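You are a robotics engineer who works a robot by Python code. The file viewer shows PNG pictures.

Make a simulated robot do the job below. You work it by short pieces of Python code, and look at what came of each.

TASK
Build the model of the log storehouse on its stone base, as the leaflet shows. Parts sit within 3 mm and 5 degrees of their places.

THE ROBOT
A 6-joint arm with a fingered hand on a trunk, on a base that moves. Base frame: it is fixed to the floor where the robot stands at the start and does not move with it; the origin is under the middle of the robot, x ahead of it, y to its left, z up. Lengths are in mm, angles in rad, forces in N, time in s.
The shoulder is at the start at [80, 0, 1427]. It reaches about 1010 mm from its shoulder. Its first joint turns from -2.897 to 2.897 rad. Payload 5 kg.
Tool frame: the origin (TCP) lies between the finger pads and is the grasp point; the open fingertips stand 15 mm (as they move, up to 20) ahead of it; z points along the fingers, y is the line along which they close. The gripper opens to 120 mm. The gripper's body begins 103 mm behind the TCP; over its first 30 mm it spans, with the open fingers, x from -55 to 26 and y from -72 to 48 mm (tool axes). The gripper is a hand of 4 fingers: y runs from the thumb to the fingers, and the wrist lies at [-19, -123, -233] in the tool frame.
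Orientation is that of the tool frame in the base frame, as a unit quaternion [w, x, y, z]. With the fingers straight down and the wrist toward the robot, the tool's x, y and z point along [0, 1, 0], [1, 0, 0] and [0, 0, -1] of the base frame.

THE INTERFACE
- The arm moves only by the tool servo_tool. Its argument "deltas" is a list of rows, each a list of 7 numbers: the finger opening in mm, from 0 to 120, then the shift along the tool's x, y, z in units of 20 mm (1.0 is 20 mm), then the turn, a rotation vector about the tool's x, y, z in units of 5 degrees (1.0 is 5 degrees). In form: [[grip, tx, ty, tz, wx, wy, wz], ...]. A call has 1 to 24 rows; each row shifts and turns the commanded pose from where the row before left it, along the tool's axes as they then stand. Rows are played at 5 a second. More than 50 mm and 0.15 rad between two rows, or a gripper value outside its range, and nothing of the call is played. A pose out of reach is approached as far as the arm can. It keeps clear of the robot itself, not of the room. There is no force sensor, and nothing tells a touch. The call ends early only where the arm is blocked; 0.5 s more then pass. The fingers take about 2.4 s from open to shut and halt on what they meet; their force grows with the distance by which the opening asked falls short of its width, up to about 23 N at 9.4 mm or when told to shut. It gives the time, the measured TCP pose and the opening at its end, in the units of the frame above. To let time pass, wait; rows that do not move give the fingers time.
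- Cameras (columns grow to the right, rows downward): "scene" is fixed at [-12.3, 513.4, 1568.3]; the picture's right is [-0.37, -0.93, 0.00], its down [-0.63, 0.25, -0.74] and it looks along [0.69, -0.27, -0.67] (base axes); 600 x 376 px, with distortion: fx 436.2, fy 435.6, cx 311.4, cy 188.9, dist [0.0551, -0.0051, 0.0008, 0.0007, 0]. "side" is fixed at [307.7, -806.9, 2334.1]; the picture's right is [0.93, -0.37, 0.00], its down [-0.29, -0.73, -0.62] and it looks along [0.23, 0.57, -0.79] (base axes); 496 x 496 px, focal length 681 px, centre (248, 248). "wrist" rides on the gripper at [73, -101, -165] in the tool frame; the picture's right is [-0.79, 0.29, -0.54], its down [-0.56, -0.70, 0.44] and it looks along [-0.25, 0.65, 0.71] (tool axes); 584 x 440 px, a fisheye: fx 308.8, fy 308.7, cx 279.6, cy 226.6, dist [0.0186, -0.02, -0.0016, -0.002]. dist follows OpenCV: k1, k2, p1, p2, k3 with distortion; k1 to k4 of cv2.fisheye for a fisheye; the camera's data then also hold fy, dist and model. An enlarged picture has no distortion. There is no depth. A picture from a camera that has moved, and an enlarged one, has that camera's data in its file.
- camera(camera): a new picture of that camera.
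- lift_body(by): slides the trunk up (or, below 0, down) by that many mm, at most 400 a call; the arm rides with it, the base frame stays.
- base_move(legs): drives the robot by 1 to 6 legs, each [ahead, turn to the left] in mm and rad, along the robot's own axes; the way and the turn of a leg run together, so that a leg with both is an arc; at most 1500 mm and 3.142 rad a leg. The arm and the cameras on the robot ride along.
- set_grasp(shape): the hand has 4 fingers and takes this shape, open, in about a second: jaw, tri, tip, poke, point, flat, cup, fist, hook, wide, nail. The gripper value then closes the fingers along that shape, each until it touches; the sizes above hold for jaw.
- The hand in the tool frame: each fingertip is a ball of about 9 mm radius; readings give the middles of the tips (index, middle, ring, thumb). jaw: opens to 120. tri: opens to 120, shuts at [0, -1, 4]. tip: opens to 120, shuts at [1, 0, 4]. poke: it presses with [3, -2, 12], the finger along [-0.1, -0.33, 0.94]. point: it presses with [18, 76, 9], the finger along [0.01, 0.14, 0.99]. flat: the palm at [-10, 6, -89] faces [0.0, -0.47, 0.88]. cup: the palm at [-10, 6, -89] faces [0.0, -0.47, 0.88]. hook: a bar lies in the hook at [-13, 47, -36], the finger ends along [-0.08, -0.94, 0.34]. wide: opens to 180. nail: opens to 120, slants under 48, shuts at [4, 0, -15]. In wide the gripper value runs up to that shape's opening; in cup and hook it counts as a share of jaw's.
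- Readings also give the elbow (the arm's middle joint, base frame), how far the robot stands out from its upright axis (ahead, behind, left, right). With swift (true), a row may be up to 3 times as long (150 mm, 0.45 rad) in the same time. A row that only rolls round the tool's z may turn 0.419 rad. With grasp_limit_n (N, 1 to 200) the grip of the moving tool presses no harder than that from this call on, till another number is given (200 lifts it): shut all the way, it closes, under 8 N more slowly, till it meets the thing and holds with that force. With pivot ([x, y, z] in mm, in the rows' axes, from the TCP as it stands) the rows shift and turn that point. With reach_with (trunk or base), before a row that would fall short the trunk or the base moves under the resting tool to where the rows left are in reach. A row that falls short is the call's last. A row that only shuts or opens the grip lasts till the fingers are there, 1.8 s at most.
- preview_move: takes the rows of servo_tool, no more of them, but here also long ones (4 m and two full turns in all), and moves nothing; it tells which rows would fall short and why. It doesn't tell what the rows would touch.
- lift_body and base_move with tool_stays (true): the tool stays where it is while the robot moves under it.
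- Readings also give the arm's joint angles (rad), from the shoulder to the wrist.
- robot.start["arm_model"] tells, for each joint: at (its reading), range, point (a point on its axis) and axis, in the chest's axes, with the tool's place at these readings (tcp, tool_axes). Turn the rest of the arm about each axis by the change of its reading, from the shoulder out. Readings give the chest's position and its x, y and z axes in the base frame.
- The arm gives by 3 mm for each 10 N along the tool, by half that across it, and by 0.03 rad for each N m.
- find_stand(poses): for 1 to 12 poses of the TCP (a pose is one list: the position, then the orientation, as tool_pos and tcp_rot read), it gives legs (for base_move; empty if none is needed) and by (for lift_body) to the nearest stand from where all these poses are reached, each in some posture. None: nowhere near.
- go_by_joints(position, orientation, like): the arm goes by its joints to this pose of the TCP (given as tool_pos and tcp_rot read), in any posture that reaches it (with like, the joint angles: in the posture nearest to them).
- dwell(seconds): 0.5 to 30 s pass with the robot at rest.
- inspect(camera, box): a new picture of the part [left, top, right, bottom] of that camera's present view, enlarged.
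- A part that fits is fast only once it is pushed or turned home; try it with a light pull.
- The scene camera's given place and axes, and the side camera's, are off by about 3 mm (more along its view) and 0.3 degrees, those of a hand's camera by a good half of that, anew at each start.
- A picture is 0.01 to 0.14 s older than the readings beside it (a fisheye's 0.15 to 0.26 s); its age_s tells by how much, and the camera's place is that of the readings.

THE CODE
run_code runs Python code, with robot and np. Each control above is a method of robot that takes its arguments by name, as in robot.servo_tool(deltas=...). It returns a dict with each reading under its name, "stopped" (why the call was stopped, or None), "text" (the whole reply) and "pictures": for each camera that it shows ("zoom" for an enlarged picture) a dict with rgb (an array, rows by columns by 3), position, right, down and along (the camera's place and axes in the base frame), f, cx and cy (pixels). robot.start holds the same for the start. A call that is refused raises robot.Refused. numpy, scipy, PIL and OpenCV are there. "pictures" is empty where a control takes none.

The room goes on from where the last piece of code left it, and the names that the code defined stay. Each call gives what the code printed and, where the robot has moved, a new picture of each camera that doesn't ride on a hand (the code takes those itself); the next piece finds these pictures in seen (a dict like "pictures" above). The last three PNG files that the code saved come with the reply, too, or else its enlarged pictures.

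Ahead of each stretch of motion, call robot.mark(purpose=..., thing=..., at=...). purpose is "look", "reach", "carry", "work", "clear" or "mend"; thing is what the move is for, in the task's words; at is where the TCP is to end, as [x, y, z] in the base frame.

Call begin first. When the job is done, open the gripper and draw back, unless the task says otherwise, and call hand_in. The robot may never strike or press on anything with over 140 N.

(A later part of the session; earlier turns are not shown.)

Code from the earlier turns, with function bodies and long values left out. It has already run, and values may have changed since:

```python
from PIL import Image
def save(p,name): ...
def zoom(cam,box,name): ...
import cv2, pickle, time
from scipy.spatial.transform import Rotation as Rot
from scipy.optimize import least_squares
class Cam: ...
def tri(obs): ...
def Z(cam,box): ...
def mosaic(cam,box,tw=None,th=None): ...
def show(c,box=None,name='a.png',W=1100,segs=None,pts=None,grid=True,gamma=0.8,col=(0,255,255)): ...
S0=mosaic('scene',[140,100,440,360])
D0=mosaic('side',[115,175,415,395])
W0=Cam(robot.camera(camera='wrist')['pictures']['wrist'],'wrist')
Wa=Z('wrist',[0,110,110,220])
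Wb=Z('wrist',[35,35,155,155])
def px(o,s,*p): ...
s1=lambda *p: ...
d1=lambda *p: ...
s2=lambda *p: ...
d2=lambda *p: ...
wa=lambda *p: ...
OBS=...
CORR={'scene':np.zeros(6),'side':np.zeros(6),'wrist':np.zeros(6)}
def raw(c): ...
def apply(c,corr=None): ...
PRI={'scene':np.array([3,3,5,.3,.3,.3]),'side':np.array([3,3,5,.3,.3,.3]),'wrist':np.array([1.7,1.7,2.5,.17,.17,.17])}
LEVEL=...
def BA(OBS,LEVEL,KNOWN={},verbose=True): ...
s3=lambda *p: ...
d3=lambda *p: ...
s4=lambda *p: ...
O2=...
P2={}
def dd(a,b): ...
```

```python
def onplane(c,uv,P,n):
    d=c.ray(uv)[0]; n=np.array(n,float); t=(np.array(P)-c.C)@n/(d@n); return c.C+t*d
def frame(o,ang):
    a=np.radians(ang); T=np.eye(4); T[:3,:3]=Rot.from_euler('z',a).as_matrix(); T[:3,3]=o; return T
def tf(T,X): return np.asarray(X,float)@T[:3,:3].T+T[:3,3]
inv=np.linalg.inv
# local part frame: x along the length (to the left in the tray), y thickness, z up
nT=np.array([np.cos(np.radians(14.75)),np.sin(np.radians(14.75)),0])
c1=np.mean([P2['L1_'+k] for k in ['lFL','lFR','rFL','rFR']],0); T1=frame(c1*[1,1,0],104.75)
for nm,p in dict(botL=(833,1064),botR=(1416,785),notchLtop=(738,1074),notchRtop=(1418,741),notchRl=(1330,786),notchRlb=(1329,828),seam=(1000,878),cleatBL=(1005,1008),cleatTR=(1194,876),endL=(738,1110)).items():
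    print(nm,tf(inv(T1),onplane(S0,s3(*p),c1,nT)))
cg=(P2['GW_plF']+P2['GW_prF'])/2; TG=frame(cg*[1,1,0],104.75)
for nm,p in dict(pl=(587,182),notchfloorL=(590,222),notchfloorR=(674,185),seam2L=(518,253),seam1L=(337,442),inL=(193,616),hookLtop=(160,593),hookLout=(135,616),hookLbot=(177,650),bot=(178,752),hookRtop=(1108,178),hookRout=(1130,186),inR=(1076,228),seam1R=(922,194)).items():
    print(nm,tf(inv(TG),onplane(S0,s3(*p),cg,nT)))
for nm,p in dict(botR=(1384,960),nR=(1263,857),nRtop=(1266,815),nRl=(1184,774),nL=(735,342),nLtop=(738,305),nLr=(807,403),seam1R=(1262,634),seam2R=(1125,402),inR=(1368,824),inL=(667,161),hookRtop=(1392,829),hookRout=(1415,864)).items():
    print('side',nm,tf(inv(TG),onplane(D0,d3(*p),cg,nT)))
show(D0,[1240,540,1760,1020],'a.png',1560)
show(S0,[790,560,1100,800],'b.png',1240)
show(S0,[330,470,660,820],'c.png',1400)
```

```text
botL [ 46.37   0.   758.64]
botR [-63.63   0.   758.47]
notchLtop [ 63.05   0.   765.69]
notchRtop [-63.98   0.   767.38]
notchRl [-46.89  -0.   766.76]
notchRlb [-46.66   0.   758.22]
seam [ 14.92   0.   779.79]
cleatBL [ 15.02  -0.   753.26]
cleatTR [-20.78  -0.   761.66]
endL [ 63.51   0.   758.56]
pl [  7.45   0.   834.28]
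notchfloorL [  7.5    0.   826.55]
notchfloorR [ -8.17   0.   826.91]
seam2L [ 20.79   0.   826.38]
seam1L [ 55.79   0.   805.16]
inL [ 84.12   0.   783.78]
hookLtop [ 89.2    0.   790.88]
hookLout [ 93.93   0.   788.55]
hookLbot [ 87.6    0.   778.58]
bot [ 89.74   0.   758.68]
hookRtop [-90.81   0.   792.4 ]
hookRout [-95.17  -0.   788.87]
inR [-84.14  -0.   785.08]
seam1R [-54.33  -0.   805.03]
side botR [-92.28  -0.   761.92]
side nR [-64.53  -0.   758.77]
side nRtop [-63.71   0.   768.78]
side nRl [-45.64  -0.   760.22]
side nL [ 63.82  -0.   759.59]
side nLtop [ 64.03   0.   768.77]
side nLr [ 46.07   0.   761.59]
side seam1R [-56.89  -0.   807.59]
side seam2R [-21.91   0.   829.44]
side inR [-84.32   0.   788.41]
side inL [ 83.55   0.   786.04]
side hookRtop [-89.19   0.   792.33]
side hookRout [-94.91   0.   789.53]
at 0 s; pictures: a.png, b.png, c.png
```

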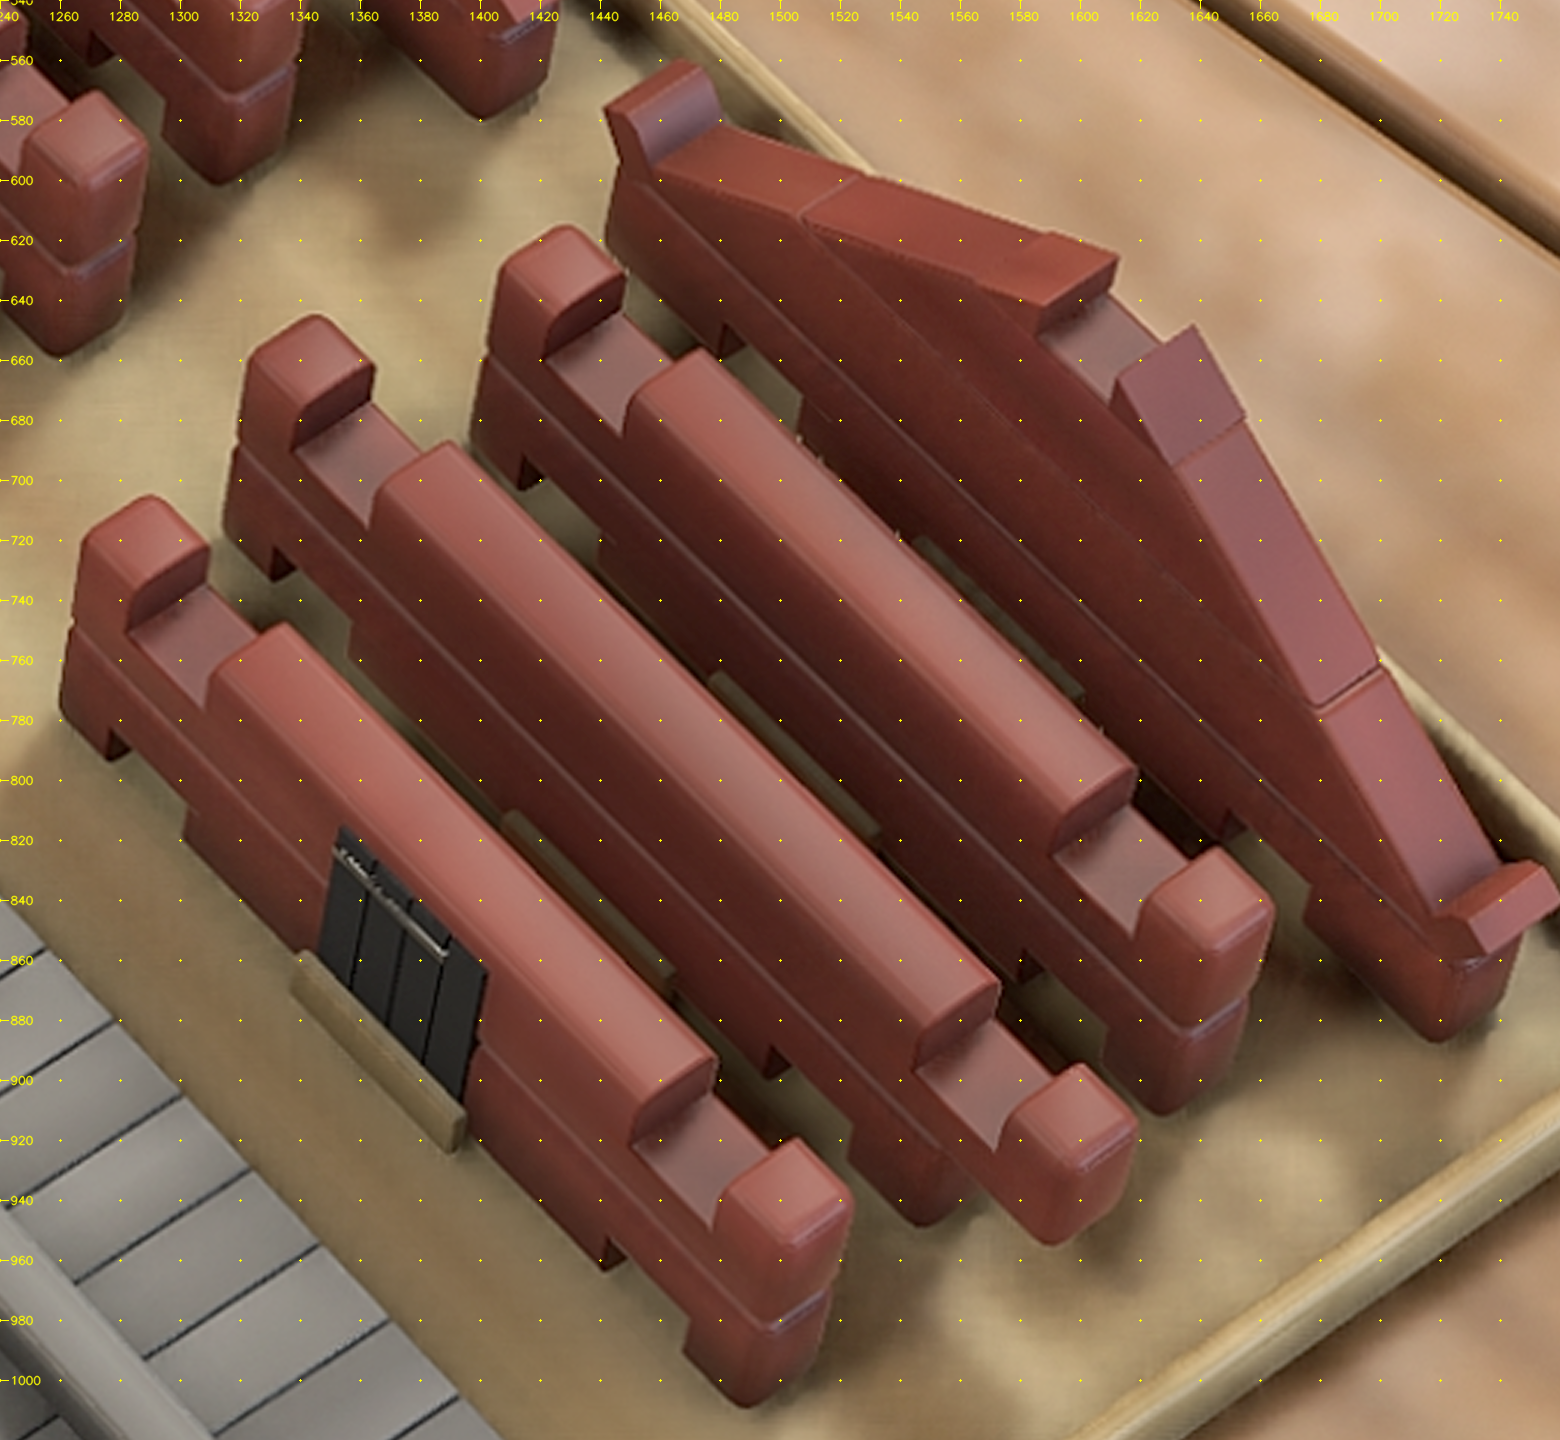

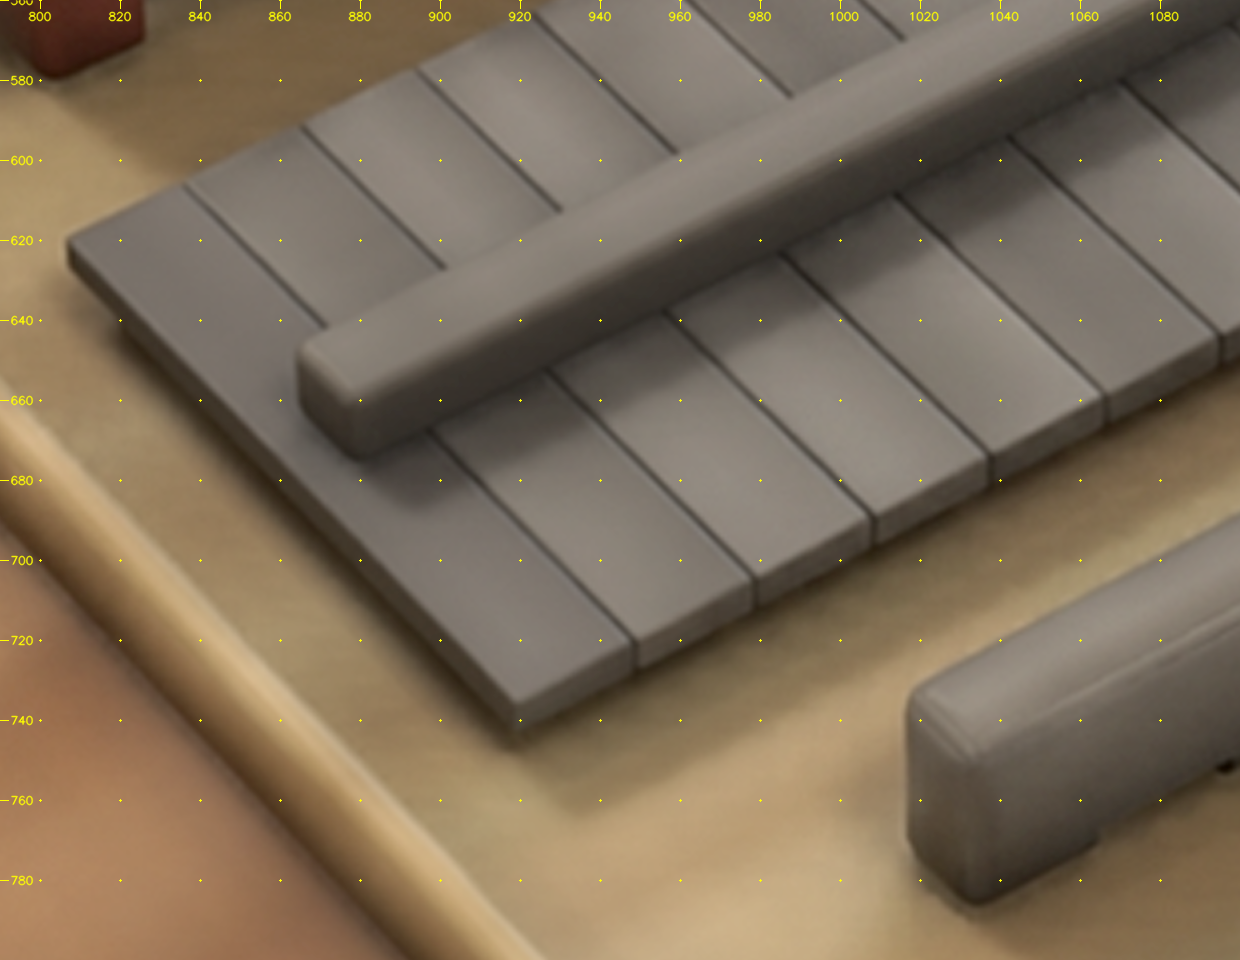

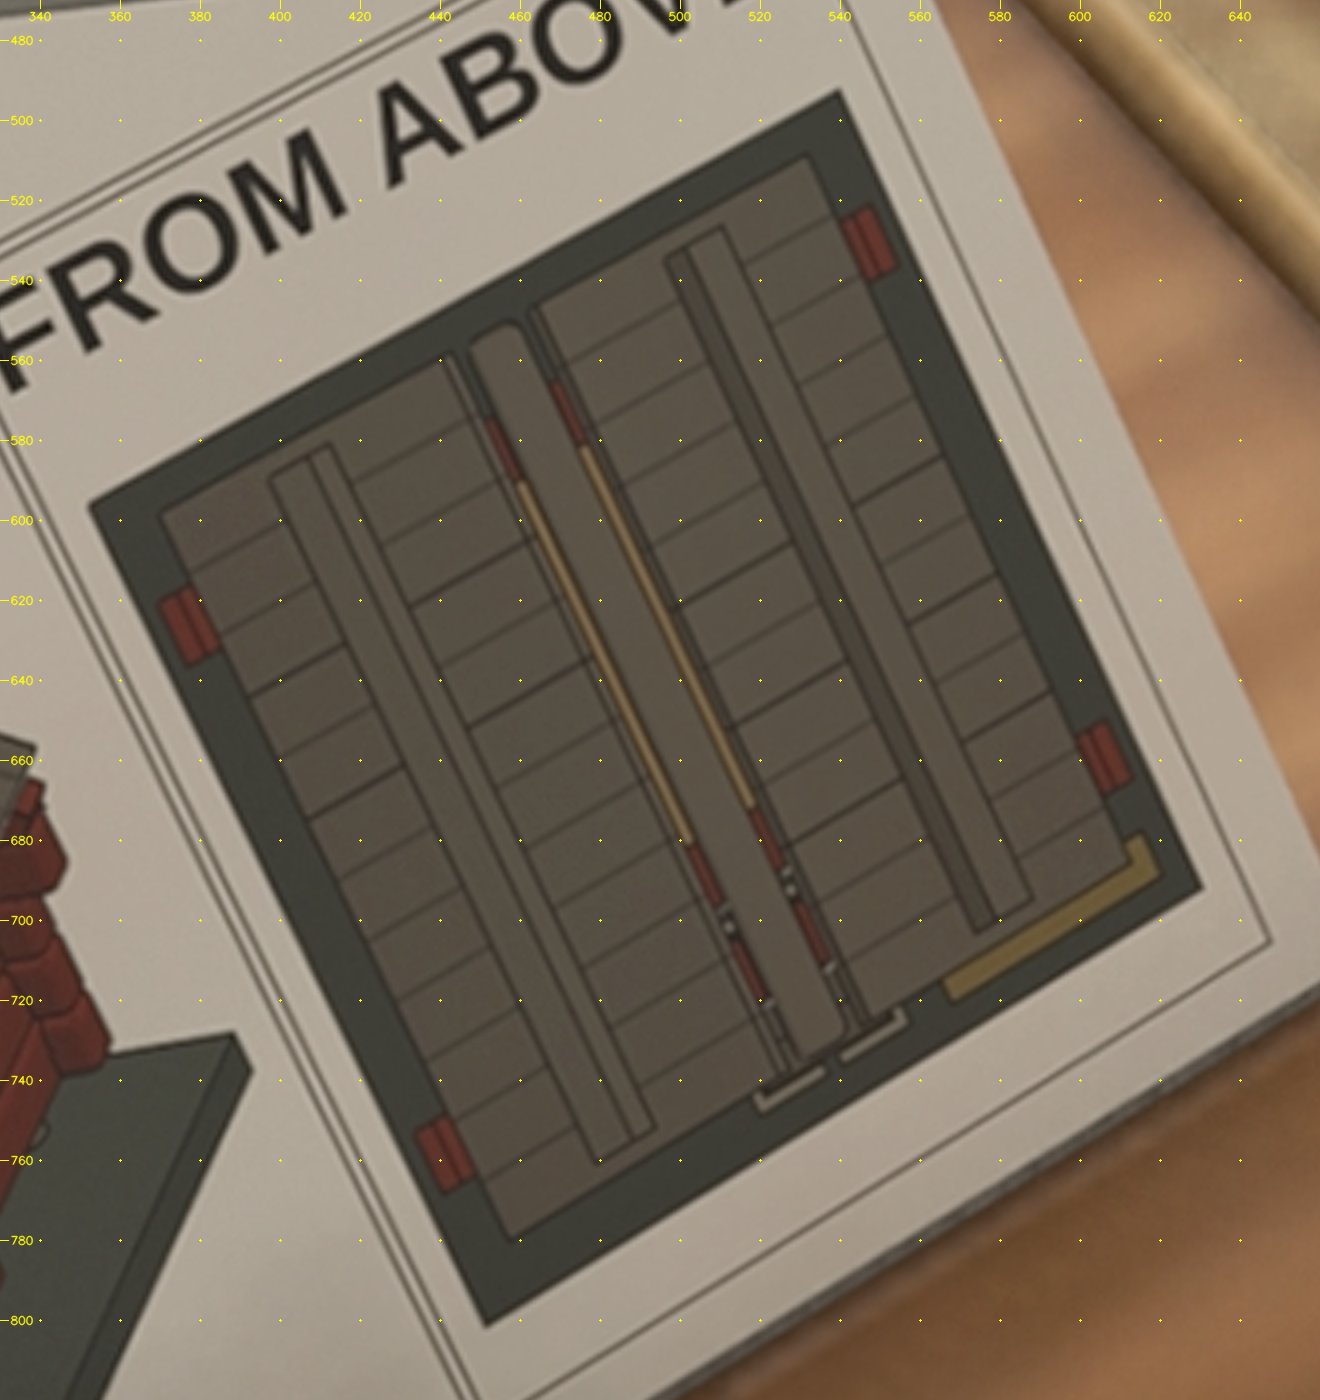

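```python
SL=mosaic('scene',[5,105,260,320]); DL=mosaic('side',[150,78,290,245]); apply(SL);apply(DL)
show(SL,None,'a.png',1500); show(DL,None,'b.png',1100)
```

```text
at 0 s; pictures: a.png, b.png
```

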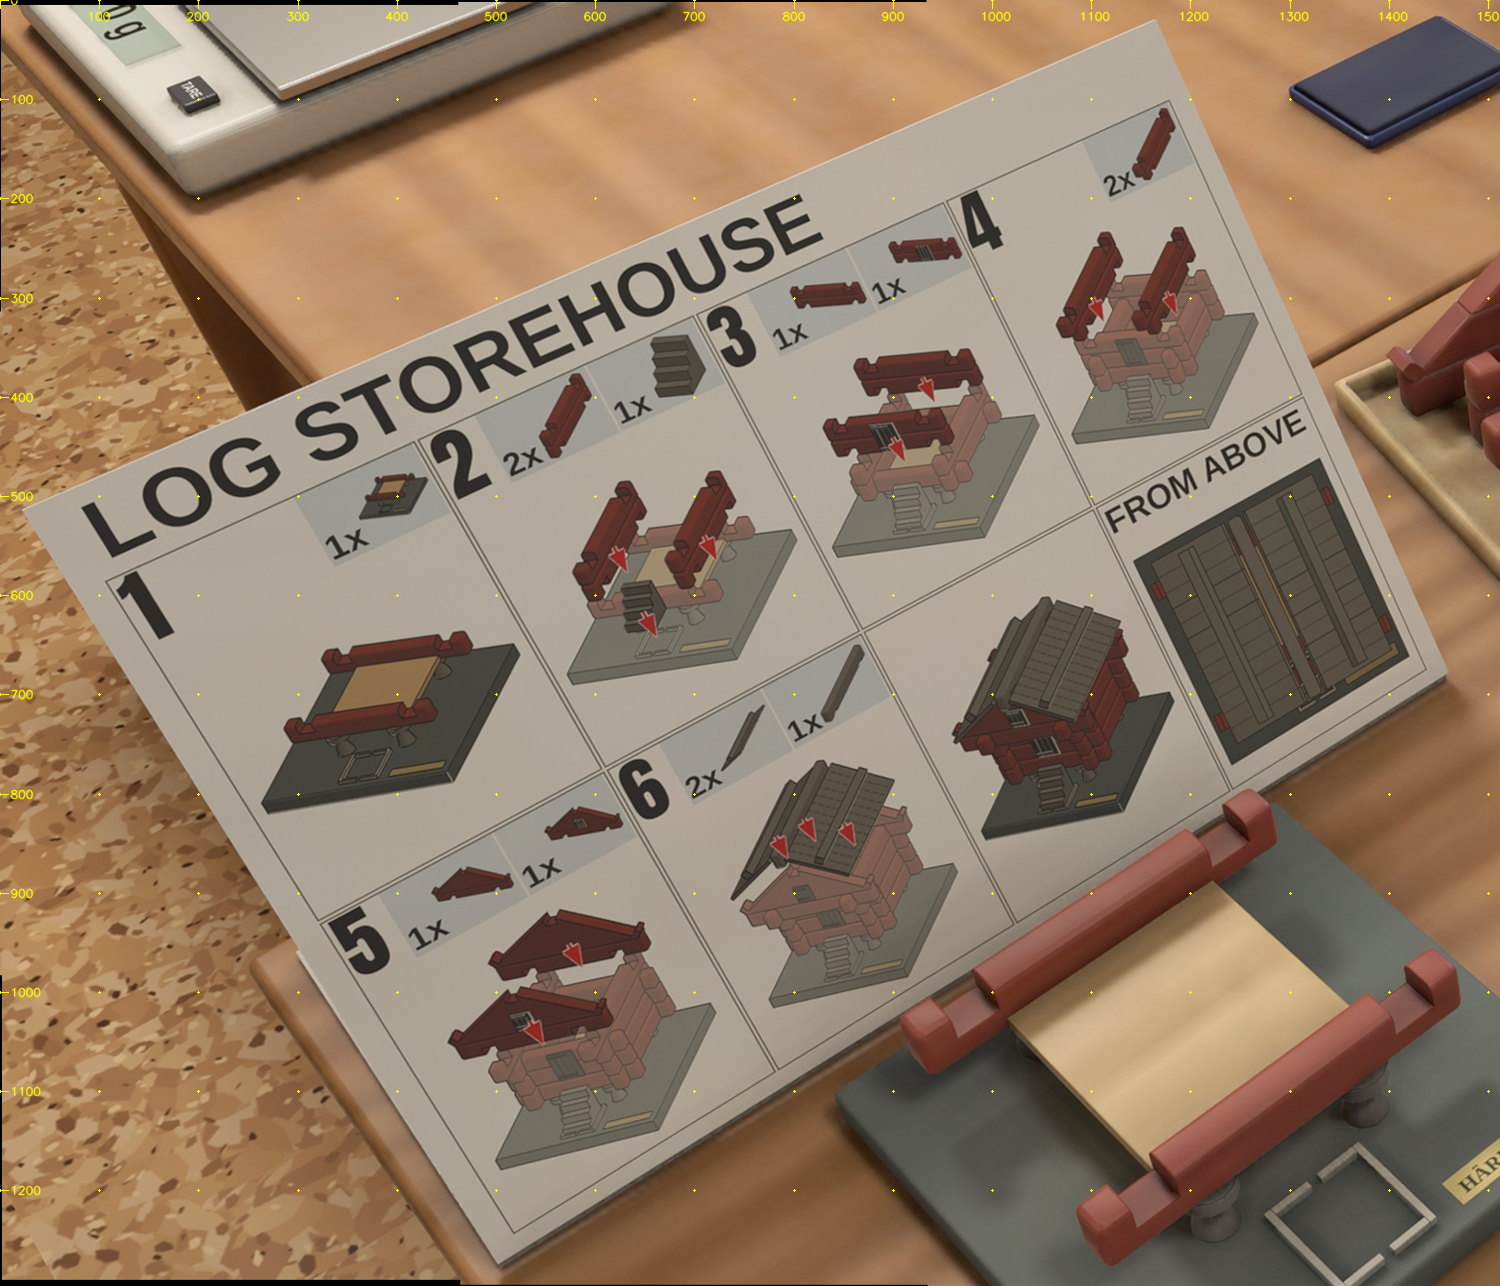

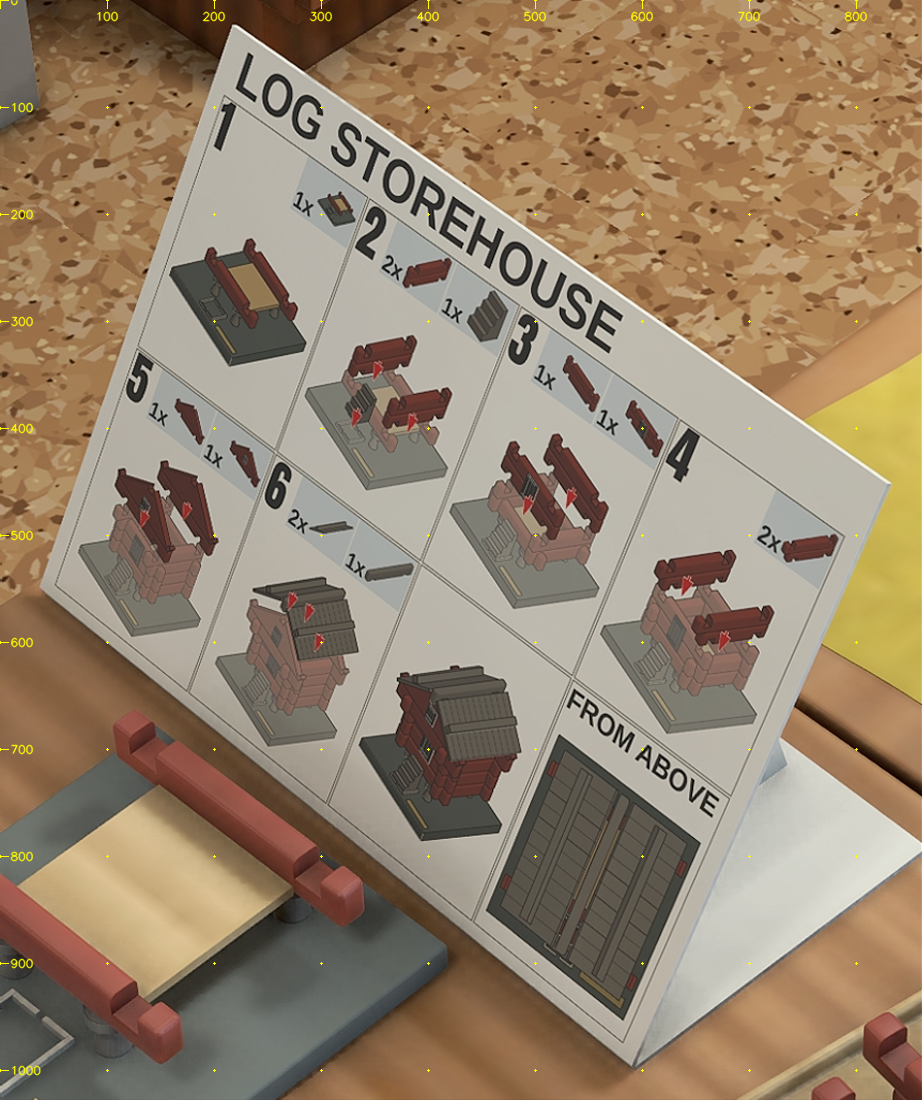

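```python
ks=SL.rgb.shape[1]/1500; kd=DL.rgb.shape[0]/1100
LF={'lfTL':((106,581),(224,95)),'lfTR':((1169,101),(845,537)),'lfBR':((1427,671),(631,1046)),'lfBL':((514,1233),(56,586))}
LP={}
for k,(a,b) in LF.items():
    o=[(SL,np.array(a)*ks),(DL,np.array(b)*kd)]; LP[k],e=tri(o); print(k,LP[k],e); OBS[k]=o
for k,(a,b) in {'TL':((24,511),(233,27)),'TR':((1155,20),(888,485)),'BR':((1446,676),(634,1066))}.items():
    print(k,tri([(SL,np.array(a)*ks),(DL,np.array(b)*kd)]))
ex=LP['lfTR']-LP['lfTL']; ey=LP['lfBL']-LP['lfTL']; Wl=np.linalg.norm(ex);Hl=np.linalg.norm(ey);print(Wl,Hl)
src=np.float32([np.array(LF[k][0])*ks for k in LF]); sc=5.
dst=np.float32([[0,0],[Wl*sc,0],[Wl*sc,Hl*sc],[0,Hl*sc]])
flat=cv2.warpPerspective(SL.rgb,cv2.getPerspectiveTransform(src,dst),(int(Wl*sc),int(Hl*sc)),flags=cv2.INTER_CUBIC)
fl=(255*np.clip(flat/190.,0,1)**0.7).astype(np.uint8)
h,w=fl.shape[:2]
Image.fromarray(fl[:h//2,w//4:]).resize((1900,int(1900*(h//2)/(w-w//4))),Image.BICUBIC).save('a.png')
Image.fromarray(fl[h//2:,:3*w//4]).resize((1900,int(1900*(h//2)/(w-w//4))),Image.BICUBIC).save('b.png')
im=Image.fromarray(fl[h//2:,3*w//4:]); im.resize((im.width*2,im.height*2),Image.BICUBIC).save('c.png')
```

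```text
lfTL [746.46 800.88 989.88] [0.24 0.24]
lfTR [897.38 429.34 988.58] [0.24 0.24]
lfBR [778.76 379.73 758.1 ] [0.6 0.6]
lfBL [625.34 752.09 762.25] [0.17 0.17]
TL (array([ 757.6 ,  814.87, 1015.39]), array([0.13, 0.13]))
TR (array([ 915.03,  426.83, 1014.98]), array([0.02, 0.02]))
BR (array([777.18, 372.06, 753.47]), array([0.48, 0.48]))
401.02070966157254 262.43165337235314
at 0 s; pictures: a.png, b.png, c.png
```

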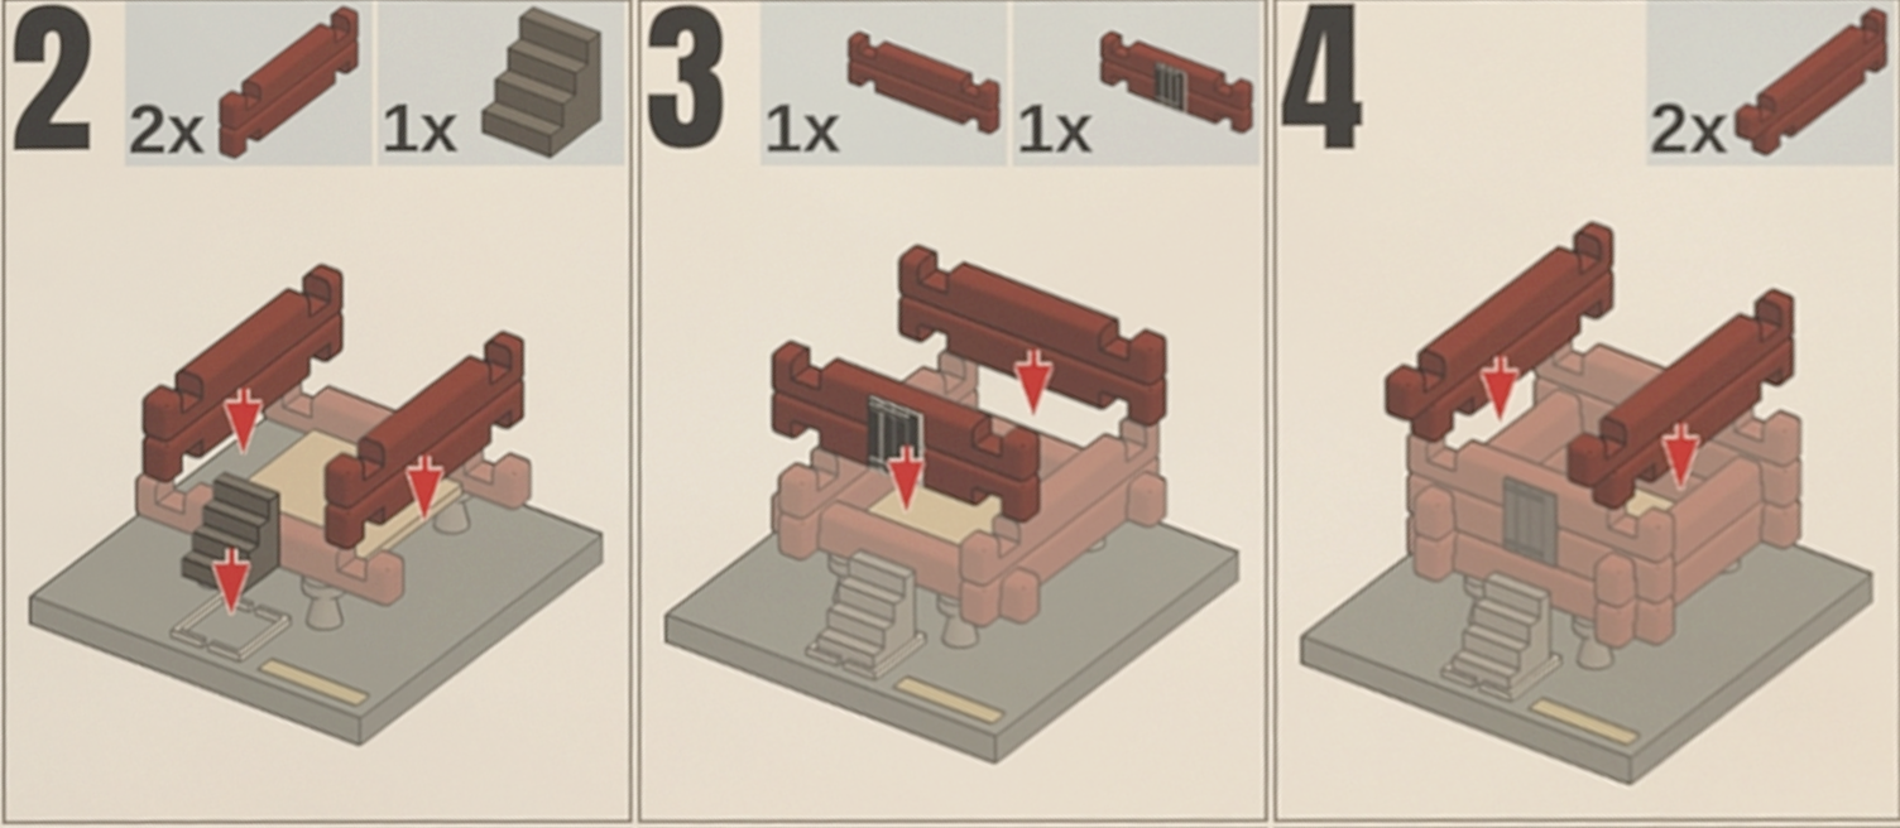

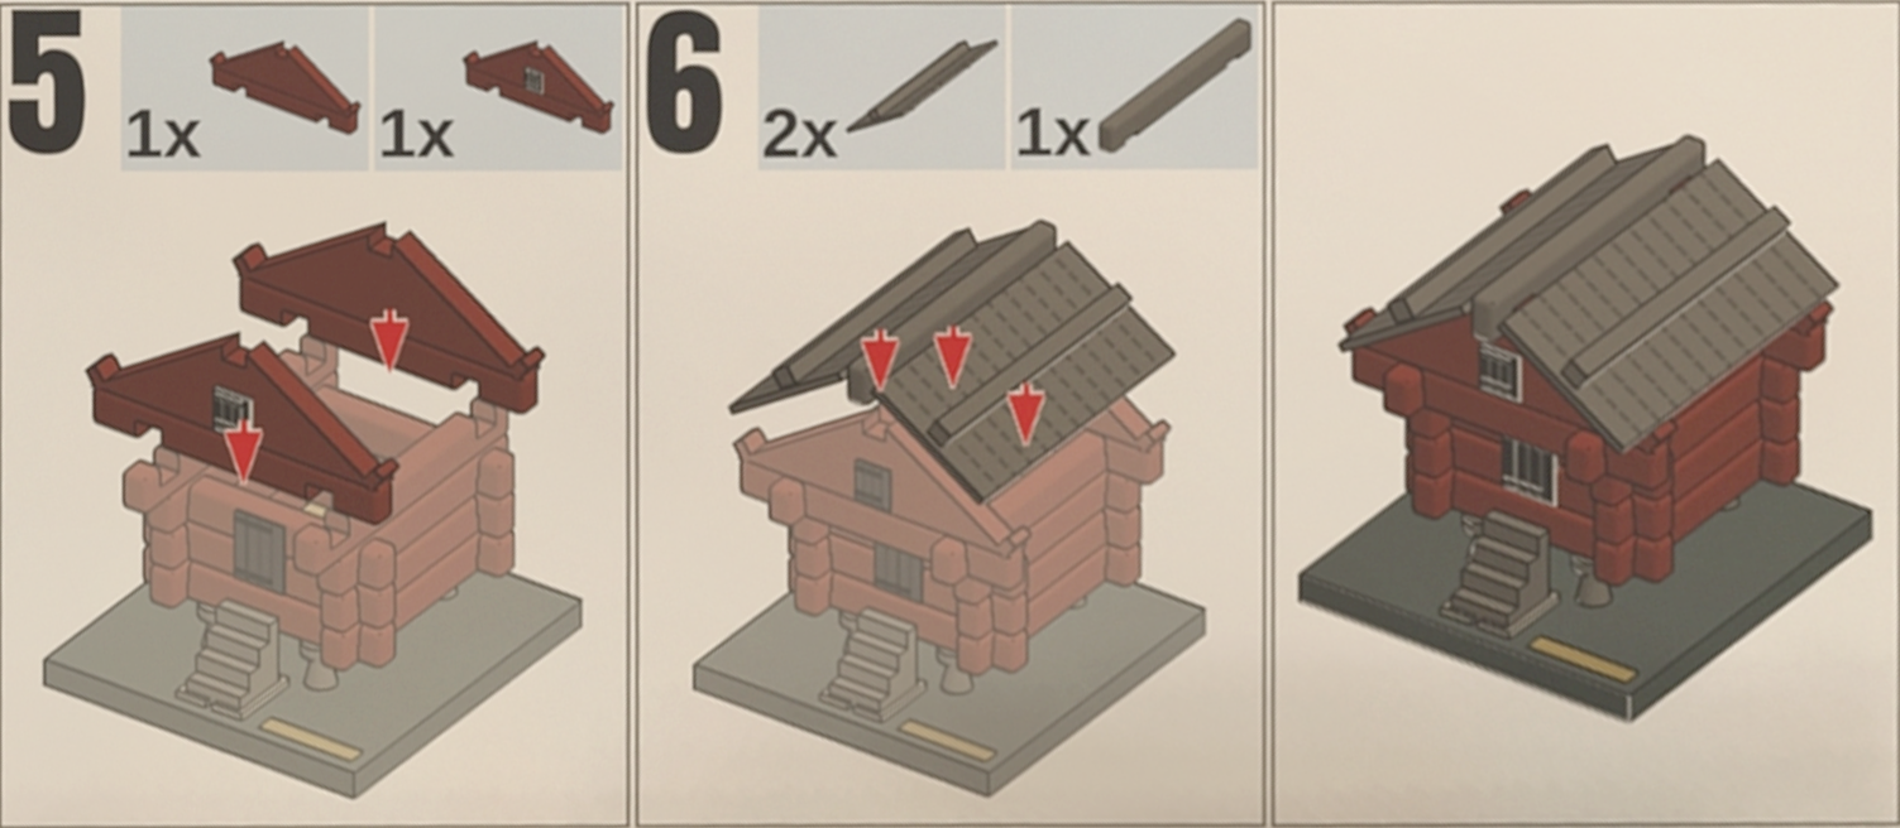

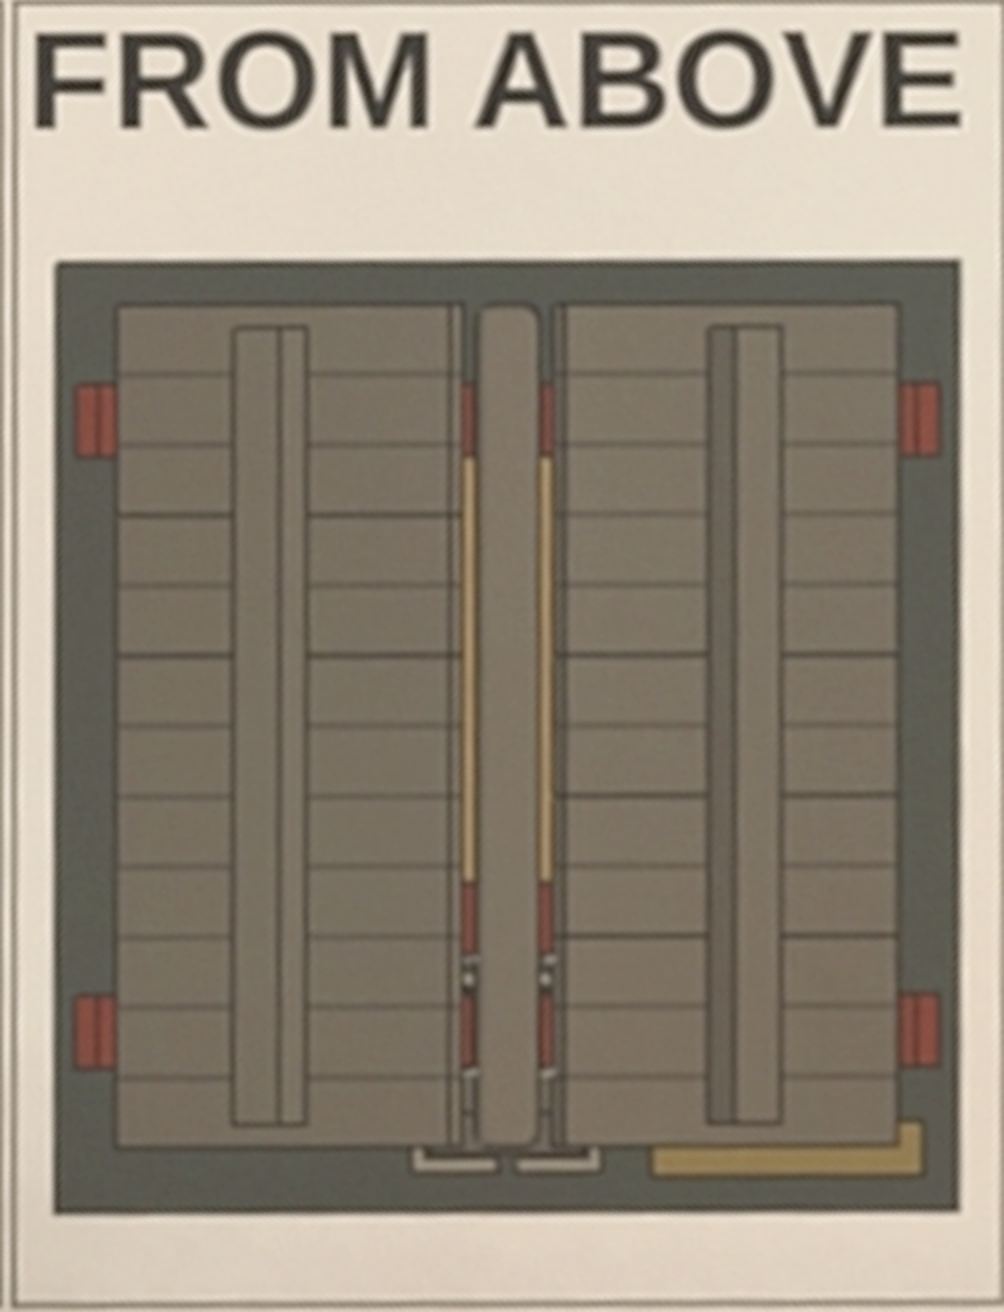

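```python
AM=robot.start['arm_model']; JI=[0,1,3,4,5,6]
q0=np.array(AM['at']); QR=np.array(AM['range']); JP=np.array(AM['point']); JA=np.array(AM['axis'])
M0=np.eye(4); M0[:3,3]=AM['tcp']; M0[:3,:3]=np.array(AM['tool_axes']).T
def screw(a,p,th):
    T=np.eye(4); R=Rot.from_rotvec(a/np.linalg.norm(a)*th).as_matrix(); T[:3,:3]=R; T[:3,3]=p-R@p; return T
def fk(q,CH,full=False):
    T=CH.copy(); pts=[];axs=[]
    for i in JI:
        pts.append(tf(T,JP[i])); axs.append(T[:3,:3]@JA[i]); T=T@screw(JA[i],JP[i],q[i]-q0[i])
    return (T@M0,np.array(pts),np.array(axs)) if full else T@M0
def ik(T,q,CH,it=40):
    q=np.array(q,float)
    for _ in range(it):
        F,p,a=fk(q,CH,True); e=np.r_[T[:3,3]-F[:3,3],300*Rot.from_matrix(T[:3,:3]@F[:3,:3].T).as_rotvec()]
        if np.linalg.norm(e)<0.05: break
        J=np.r_[np.cross(a,F[:3,3]-p).T,300*a.T]
        dq=np.linalg.solve(J.T@J+25*np.eye(6),J.T@e); dq*=min(1,0.3/np.abs(dq).max()); q[JI]+=dq
    return q,np.linalg.norm(e)
def chest(r):
    T=np.eye(4); T[:3,:3]=np.array(r['chest axes']).T; T[:3,3]=r['chest position']; return T
def pose(r):
    T=np.eye(4); w,x,y,z=r['tcp_rot']; T[:3,:3]=Rot.from_quat([x,y,z,w]).as_matrix(); T[:3,3]=r['tool_pos']; return T
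print(fk(robot.start['joint angles'],chest(robot.start)),pose(robot.start))
SC=apply(Cam(robot.start['pictures']['scene'],'scene')); SD=apply(Cam(robot.start['pictures']['side'],'side'))
print('table',SC.onz([[464,162],[345,103],[55,266],[160,376],[300,300]],753.5),SD.onz([[88,215],[340,436],[459,317],[152,169]],753.5))
print('base',SD.onz([[3,458],[18,443],[60,429],[92,432],[140,462],[148,485]],300))
Bz=apply(Z('side',[0,270,226,496])); show(Bz,None,'a.png',900)
Hz=apply(Z('scene',[490,10,600,125])); show(Hz,None,'b.png',1100)
```

```text
[[   0.      1.      0.01  670.65]
 [   1.     -0.     -0.   -356.46]
 [  -0.      0.01   -1.   1026.64]
 [   0.      0.      0.      1.  ]] [[   0.     1.    -0.   678.4]
 [   1.     0.     0.  -356.7]
 [   0.    -0.    -1.  1022.8]
 [   0.     0.     0.     1. ]]
table [[ 766.36 -278.5   753.5 ]
 [1200.8   -91.34  753.5 ]
 [ 793.78  830.95  753.5 ]
 [ 440.92  640.68  753.5 ]
 [ 497.16  340.15  753.5 ]] [[ 365.56  643.66  753.5 ]
 [ 760.95 -278.57  753.5 ]
 [1214.74  -96.73  753.5 ]
 [ 605.    758.83  753.5 ]]
base [[-94.47 196.25 300.  ]
 [-43.37 226.83 300.  ]
 [ 87.09 223.19 300.  ]
 [177.75 175.84 300.  ]
 [289.75  27.3  300.  ]
 [291.99 -48.94 300.  ]]
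at 0 s; pictures: a.png, b.png
```

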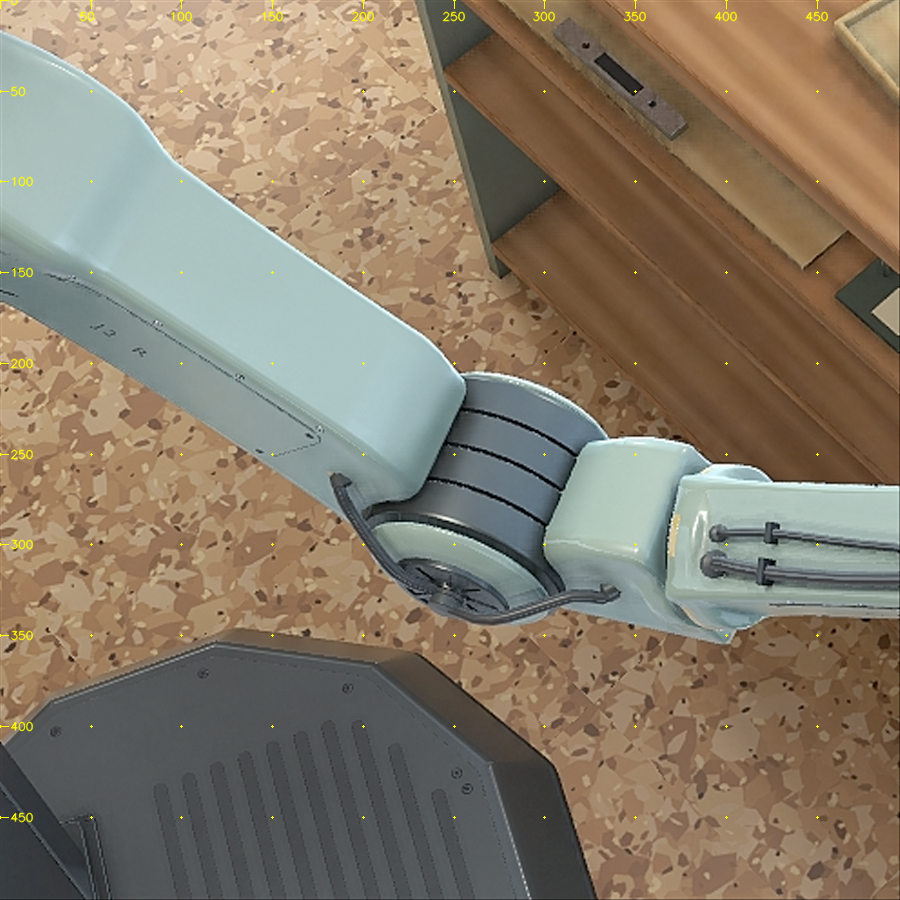

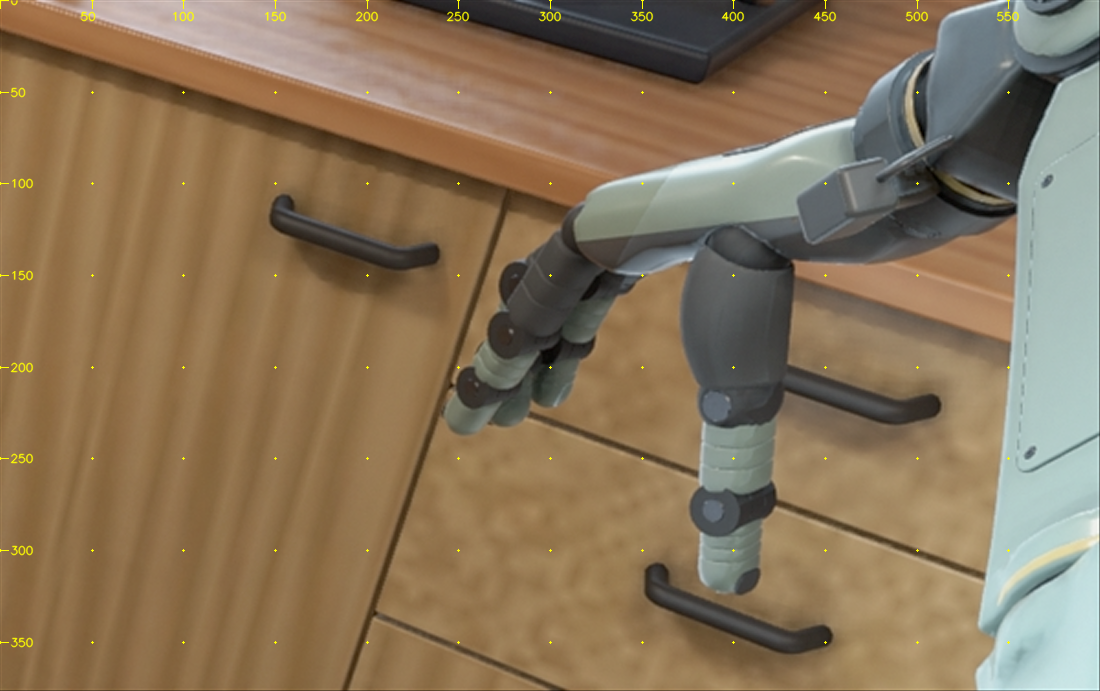

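```python
d4=lambda *p:px([1240,540],3,*p)
O3={
'R1_lFL':[(S0,s4(727,811)),(D0,d4(130,633))],'R1_lFR':[(S0,s4(811,771)),(D0,d4(205,710))],
'R1_rFL':[(S0,s4(1244,568)),(D0,d4(632,1143))],'R1_rFR':[(S0,s4(1322,532)),(D0,d4(715,1229))],
'R2_lFL':[(S0,s4(521,708)),(D0,d4(294,449))],'R2_lFR':[(S0,s4(605,670)),(D0,d4(371,528))],
'R2_rFL':[(S0,s4(1151,424)),(D0,d4(914,1068))],'R2_rFR':[(S0,s4(1228,389)),(D0,d4(996,1151))],
'R3_lFL':[(S0,s4(417,566)),(D0,d4(546,358))],'R3_lFR':[(S0,s4(499,530)),(D0,d4(622,435))],
'R3_rFL':[(S0,s4(928,341)),(D0,d4(1053,853))],'R3_rFR':[(S0,s4(1004,307)),(D0,d4(1135,935))],
'GP_plF':[(S0,s4(534,129)),(D0,d4(1043,304))],'GP_plB':[(S0,s4(481,90)),(D0,d4(1119,257))],
'GP_prF':[(S0,s4(607,100)),(D0,d4(1117,374))],'GP_prB':[(S0,s4(553,61)),(D0,d4(1195,325))],
'GP_hookLF':[(S0,s4(121,534)),(D0,d4(604,108))],'GP_hookRF':[(S0,s4(987,160)),(D0,d4(1483,955))],
}
for k,o in O3.items():
    X,e=tri(o); P2[k]=X; print(k,X,e)
OBS.update({k:v for k,v in {**O2,**O3}.items() if k[:2] in('L1','L2','L3','R1','R2','R3','SF','SB') or '_p' in k or 'hook' in k})
LEVEL+=[[k for k in OBS if k[:2] in('L1','L2','L3','R1','R2','R3')],[k for k in OBS if k[:2] in('SF','SB')],[k for k in OBS if '_p' in k]]
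# ---- part models: x along the length, y thickness, z up, origin at the bottom centre
HT=7.5; NW=8.65; LH=43.2; ND=8.7; LL=78.5
def prism(prof,y0=-HT,y1=HT):
    s=[]; n=len(prof)
    for i in range(n):
        (a,b),(c,d)=prof[i],prof[(i+1)%n]
        s+=[([a,y0,b],[c,y0,d]),([a,y1,b],[c,y1,d]),([a,y0,b],[a,y1,b])]
    return np.array(s,float)
def box(x0,x1,y0,y1,z0,z1): return prism([(x0,z0),(x1,z0),(x1,z1),(x0,z1)],y0,y1)
def logprof(eL=0,eR=0):
    return [(-LL,0),(-55-NW,0),(-55-NW,ND),(-55+NW,ND),(-55+NW,0),(55-NW,0),(55-NW,ND),(55+NW,ND),(55+NW,0),(LL,0),(LL,LH/2),(LL+eR,LH/2),(LL+eR,LH),
      (55+eR+NW,LH),(55+eR+NW,LH-ND),(55+eR-NW,LH-ND),(55+eR-NW,LH),(-55-eL+NW,LH),(-55-eL+NW,LH-ND),(-55-eL-NW,LH-ND),(-55-eL-NW,LH),(-LL-eL,LH),(-LL-eL,LH/2),(-LL,LH/2)]
gh=[(55-NW,0),(55-NW,ND),(55+NW,ND),(55+NW,0),(92,0),(92,21.6),(89,21.6),(94.7,30.6),(89.8,33.8),(84.5,26.5),(7.7,76.3),(7.7,68.4)]
gprof=gh+[(-a,b) for a,b in gh[::-1]]
MOD={'log':prism(logprof()),'longL':prism(logprof(25,0)),'longR':prism(logprof(0,25)),'gable':prism(gprof),
 'sill':prism([(-LL,13),(LL,13),(LL,LH-8.7),(55+NW,LH-8.7),(55+NW,LH-17.4),(55-NW,LH-17.4),(55-NW,LH-8.7),(-55+NW,LH-8.7),(-55+NW,LH-17.4),(-55-NW,LH-17.4),(-55-NW,LH-8.7),(-LL,LH-8.7)])-[0,0,LH-17.4],
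 'panel':np.r_[box(-92.5,92.5,-43.4,43.4,4.6,8.6),box(-87.5,87.5,-6,6,8.6,19.6)],
 'ridge':box(-92.5,92.5,-6.5,6.5,0,24),
 'stairs':prism([(-18,0),(18,0),(18,40),(9,40),(9,30),(0,30),(0,20),(-9,20),(-9,10),(-18,10)],-17,17)}
def segs(kind,T): return tf(T,MOD[kind].reshape(-1,3)).reshape(-1,2,3)
def fit2(pairs,z=None):
    A=np.array([p[0] for p in pairs],float);B=np.array([p[1] for p in pairs],float)
    a=A[:,:2]-A[:,:2].mean(0);b=B[:,:2]-B[:,:2].mean(0)
    ang=np.arctan2((a[:,0]*b[:,1]-a[:,1]*b[:,0]).sum(),(a*b).sum()); T=frame([0,0,0],np.degrees(ang))
    T[:3,3]=B.mean(0)-T[:3,:3]@A.mean(0); return T
def desc(T): return '%s yaw %.2f'%(T[:3,3],np.degrees(np.arctan2(T[1,0],T[0,0])))
KIND=dict(L1='log',L2='longL',L3='log',R1='log',R2='longR',R3='log',GW='gable',GP='gable',p1='panel',p2='panel',ST='stairs',RB='ridge')
def layout(PT):
    F={}
    for n in ['L1','L2','L3','R1','R2','R3']:
        eL=25*(n=='L2');eR=25*(n=='R2')
        F[n]=fit2([([x,-HT,LH-ND],PT[n+'_'+k]) for k,x in dict(lFL=-55-eL-NW,lFR=-55-eL+NW,rFL=55+eR-NW,rFR=55+eR+NW).items()])
    for n in ['GW','GP']:
        F[n]=fit2([(v,PT[n+'_'+k]) for k,v in dict(plF=[-7.7,-HT,76.3],plB=[-7.7,HT,76.3],prF=[7.7,-HT,76.3],prB=[7.7,HT,76.3],hookLF=[-94.7,-HT,30.6],hookRF=[94.7,-HT,30.6]).items()])
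    for n in ['p1','p2']:
        F[n]=fit2([(v,PT[n+k]) for k,v in dict(BL=[-92.5,43.4,8.6],BR=[92.5,43.4,8.6],FR=[92.5,-43.4,8.6],FL=[-92.5,-43.4,8.6]).items()])
    F['ST']=fit2([(v,PT[k]) for k,v in dict(stA=[9.5,16.7,40],stB=[17.7,16.7,40],stC=[17.7,-16.7,40],stD=[9.5,-16.7,40]).items()])
    F['H']=fit2([([x,y-HT,0],PT[n+'_'+k]) for n,y in(('SF',-55),('SB',55)) for k,x in dict(lFL=-55-NW,lFR=-55+NW,rFL=55-NW,rFR=55+NW).items()])
    return F
PT=BA(OBS,LEVEL,verbose=False); print(CORR)
F=layout(PT)
rb=[tri([(S0,s2(497,958)),(D0,d2(68,362))])[0],tri([(S0,s2(1155,608)),(D0,d2(557,898))])[0]]; print(rb)
F['RB']=fit2([([-89,0,24],rb[0]),([89,0,24],rb[1])])
for k,T in F.items(): print(k,desc(T))
print('frame',[tf(inv(F['H']),PT[k]) for k in ['frBL','frBR','frFR','frFL','labBL','flBL','flBR']])
al=np.concatenate([segs(KIND[k],F[k]) for k in KIND]+[segs('sill',F['H']@frame([0,y,0],0)) for y in(-55,55)])
show(S0,[580,60,1700,820],'a.png',1800,segs=al,grid=False); show(D0,[680,260,1780,1250],'b.png',1700,segs=al,grid=False); show(S0,[80,800,740,1360],'c.png',1100,segs=al,grid=False)
```

```text
R1_lFL [885.35  78.76 793.04] [0.47 0.47]
R1_lFR [889.44  62.23 793.42] [0.46 0.46]
R1_rFL [913.23 -27.12 793.26] [0.52 0.52]
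R1_rFR [917.81 -44.01 792.89] [0.43 0.43]
R2_lFL [922.07  98.94 793.39] [0.59 0.59]
R2_lFR [926.48  82.13 793.19] [0.46 0.46]
R2_rFL [956.31 -31.17 793.08] [0.75 0.75]
R2_rFR [960.57 -47.86 793.15] [0.71 0.71]
R3_lFL [964.34  99.75 793.19] [0.62 0.62]
R3_lFR [968.56  83.15 793.11] [0.49 0.49]
R3_rFL [992.22  -6.41 793.26] [0.74 0.74]
R3_rFR [996.66 -23.07 793.1 ] [0.58 0.58]
GP_plF [1018.2    56.66  835.17] [0.33 0.33]
GP_plB [1032.73   60.16  834.92] [0.25 0.25]
GP_prF [1022.18   41.63  835.  ] [0.42 0.42]
GP_prB [1037.02   45.21  834.73] [0.42 0.42]
GP_hookLF [995.45 140.27 789.42] [0.49 0.49]
GP_hookRF [1043.66  -42.73  789.28] [0.21 0.21]
{'scene': array([ 1.76,  1.6 , -5.07, -0.34,  0.16, -0.21]), 'side': array([ 2.82,  0.79,  3.26,  0.05,  0.08, -0.16]), 'wrist': array([-0.14, -0.57, -0.86,  0.07, -0.19, -0.13])}
[array([680.54, 242.93, 782.83]), array([726.38,  69.75, 782.61])]
L1 [855.52 222.35 760.81] yaw -75.43
L2 [897.59 222.95 760.75] yaw -75.31
L3 [934.48 242.89 760.74] yaw -75.48
R1 [908.58  19.37 760.78] yaw -75.29
R2 [945.33  39.41 760.82] yaw -75.43
R3 [987.54  40.08 760.85] yaw -75.36
GW [973.87 253.11 761.11] yaw -75.33
GP [1026.98   50.49  761.09] yaw -75.38
p1 [777.38 201.86 760.5 ] yaw -75.27
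p2 [828.21  -7.13 760.46] yaw -76.30
ST [756.11 -69.39 759.82] yaw -86.87
H [599.3  513.31 809.23] yaw -66.14
RB [703.46 156.34 758.72] yaw -75.17
frame [array([-20.9 , -66.88, -34.12]), array([ 20.43, -66.76, -34.29]), array([  20.4 , -110.37,  -34.23]), array([ -20.31, -110.87,  -34.2 ]), array([ 31.77, -99.85, -37.73]), array([-44.93,  46.75,  -6.22]), array([44.82, 46.98, -6.44])]
at 0 s; pictures: a.png, b.png, c.png
```

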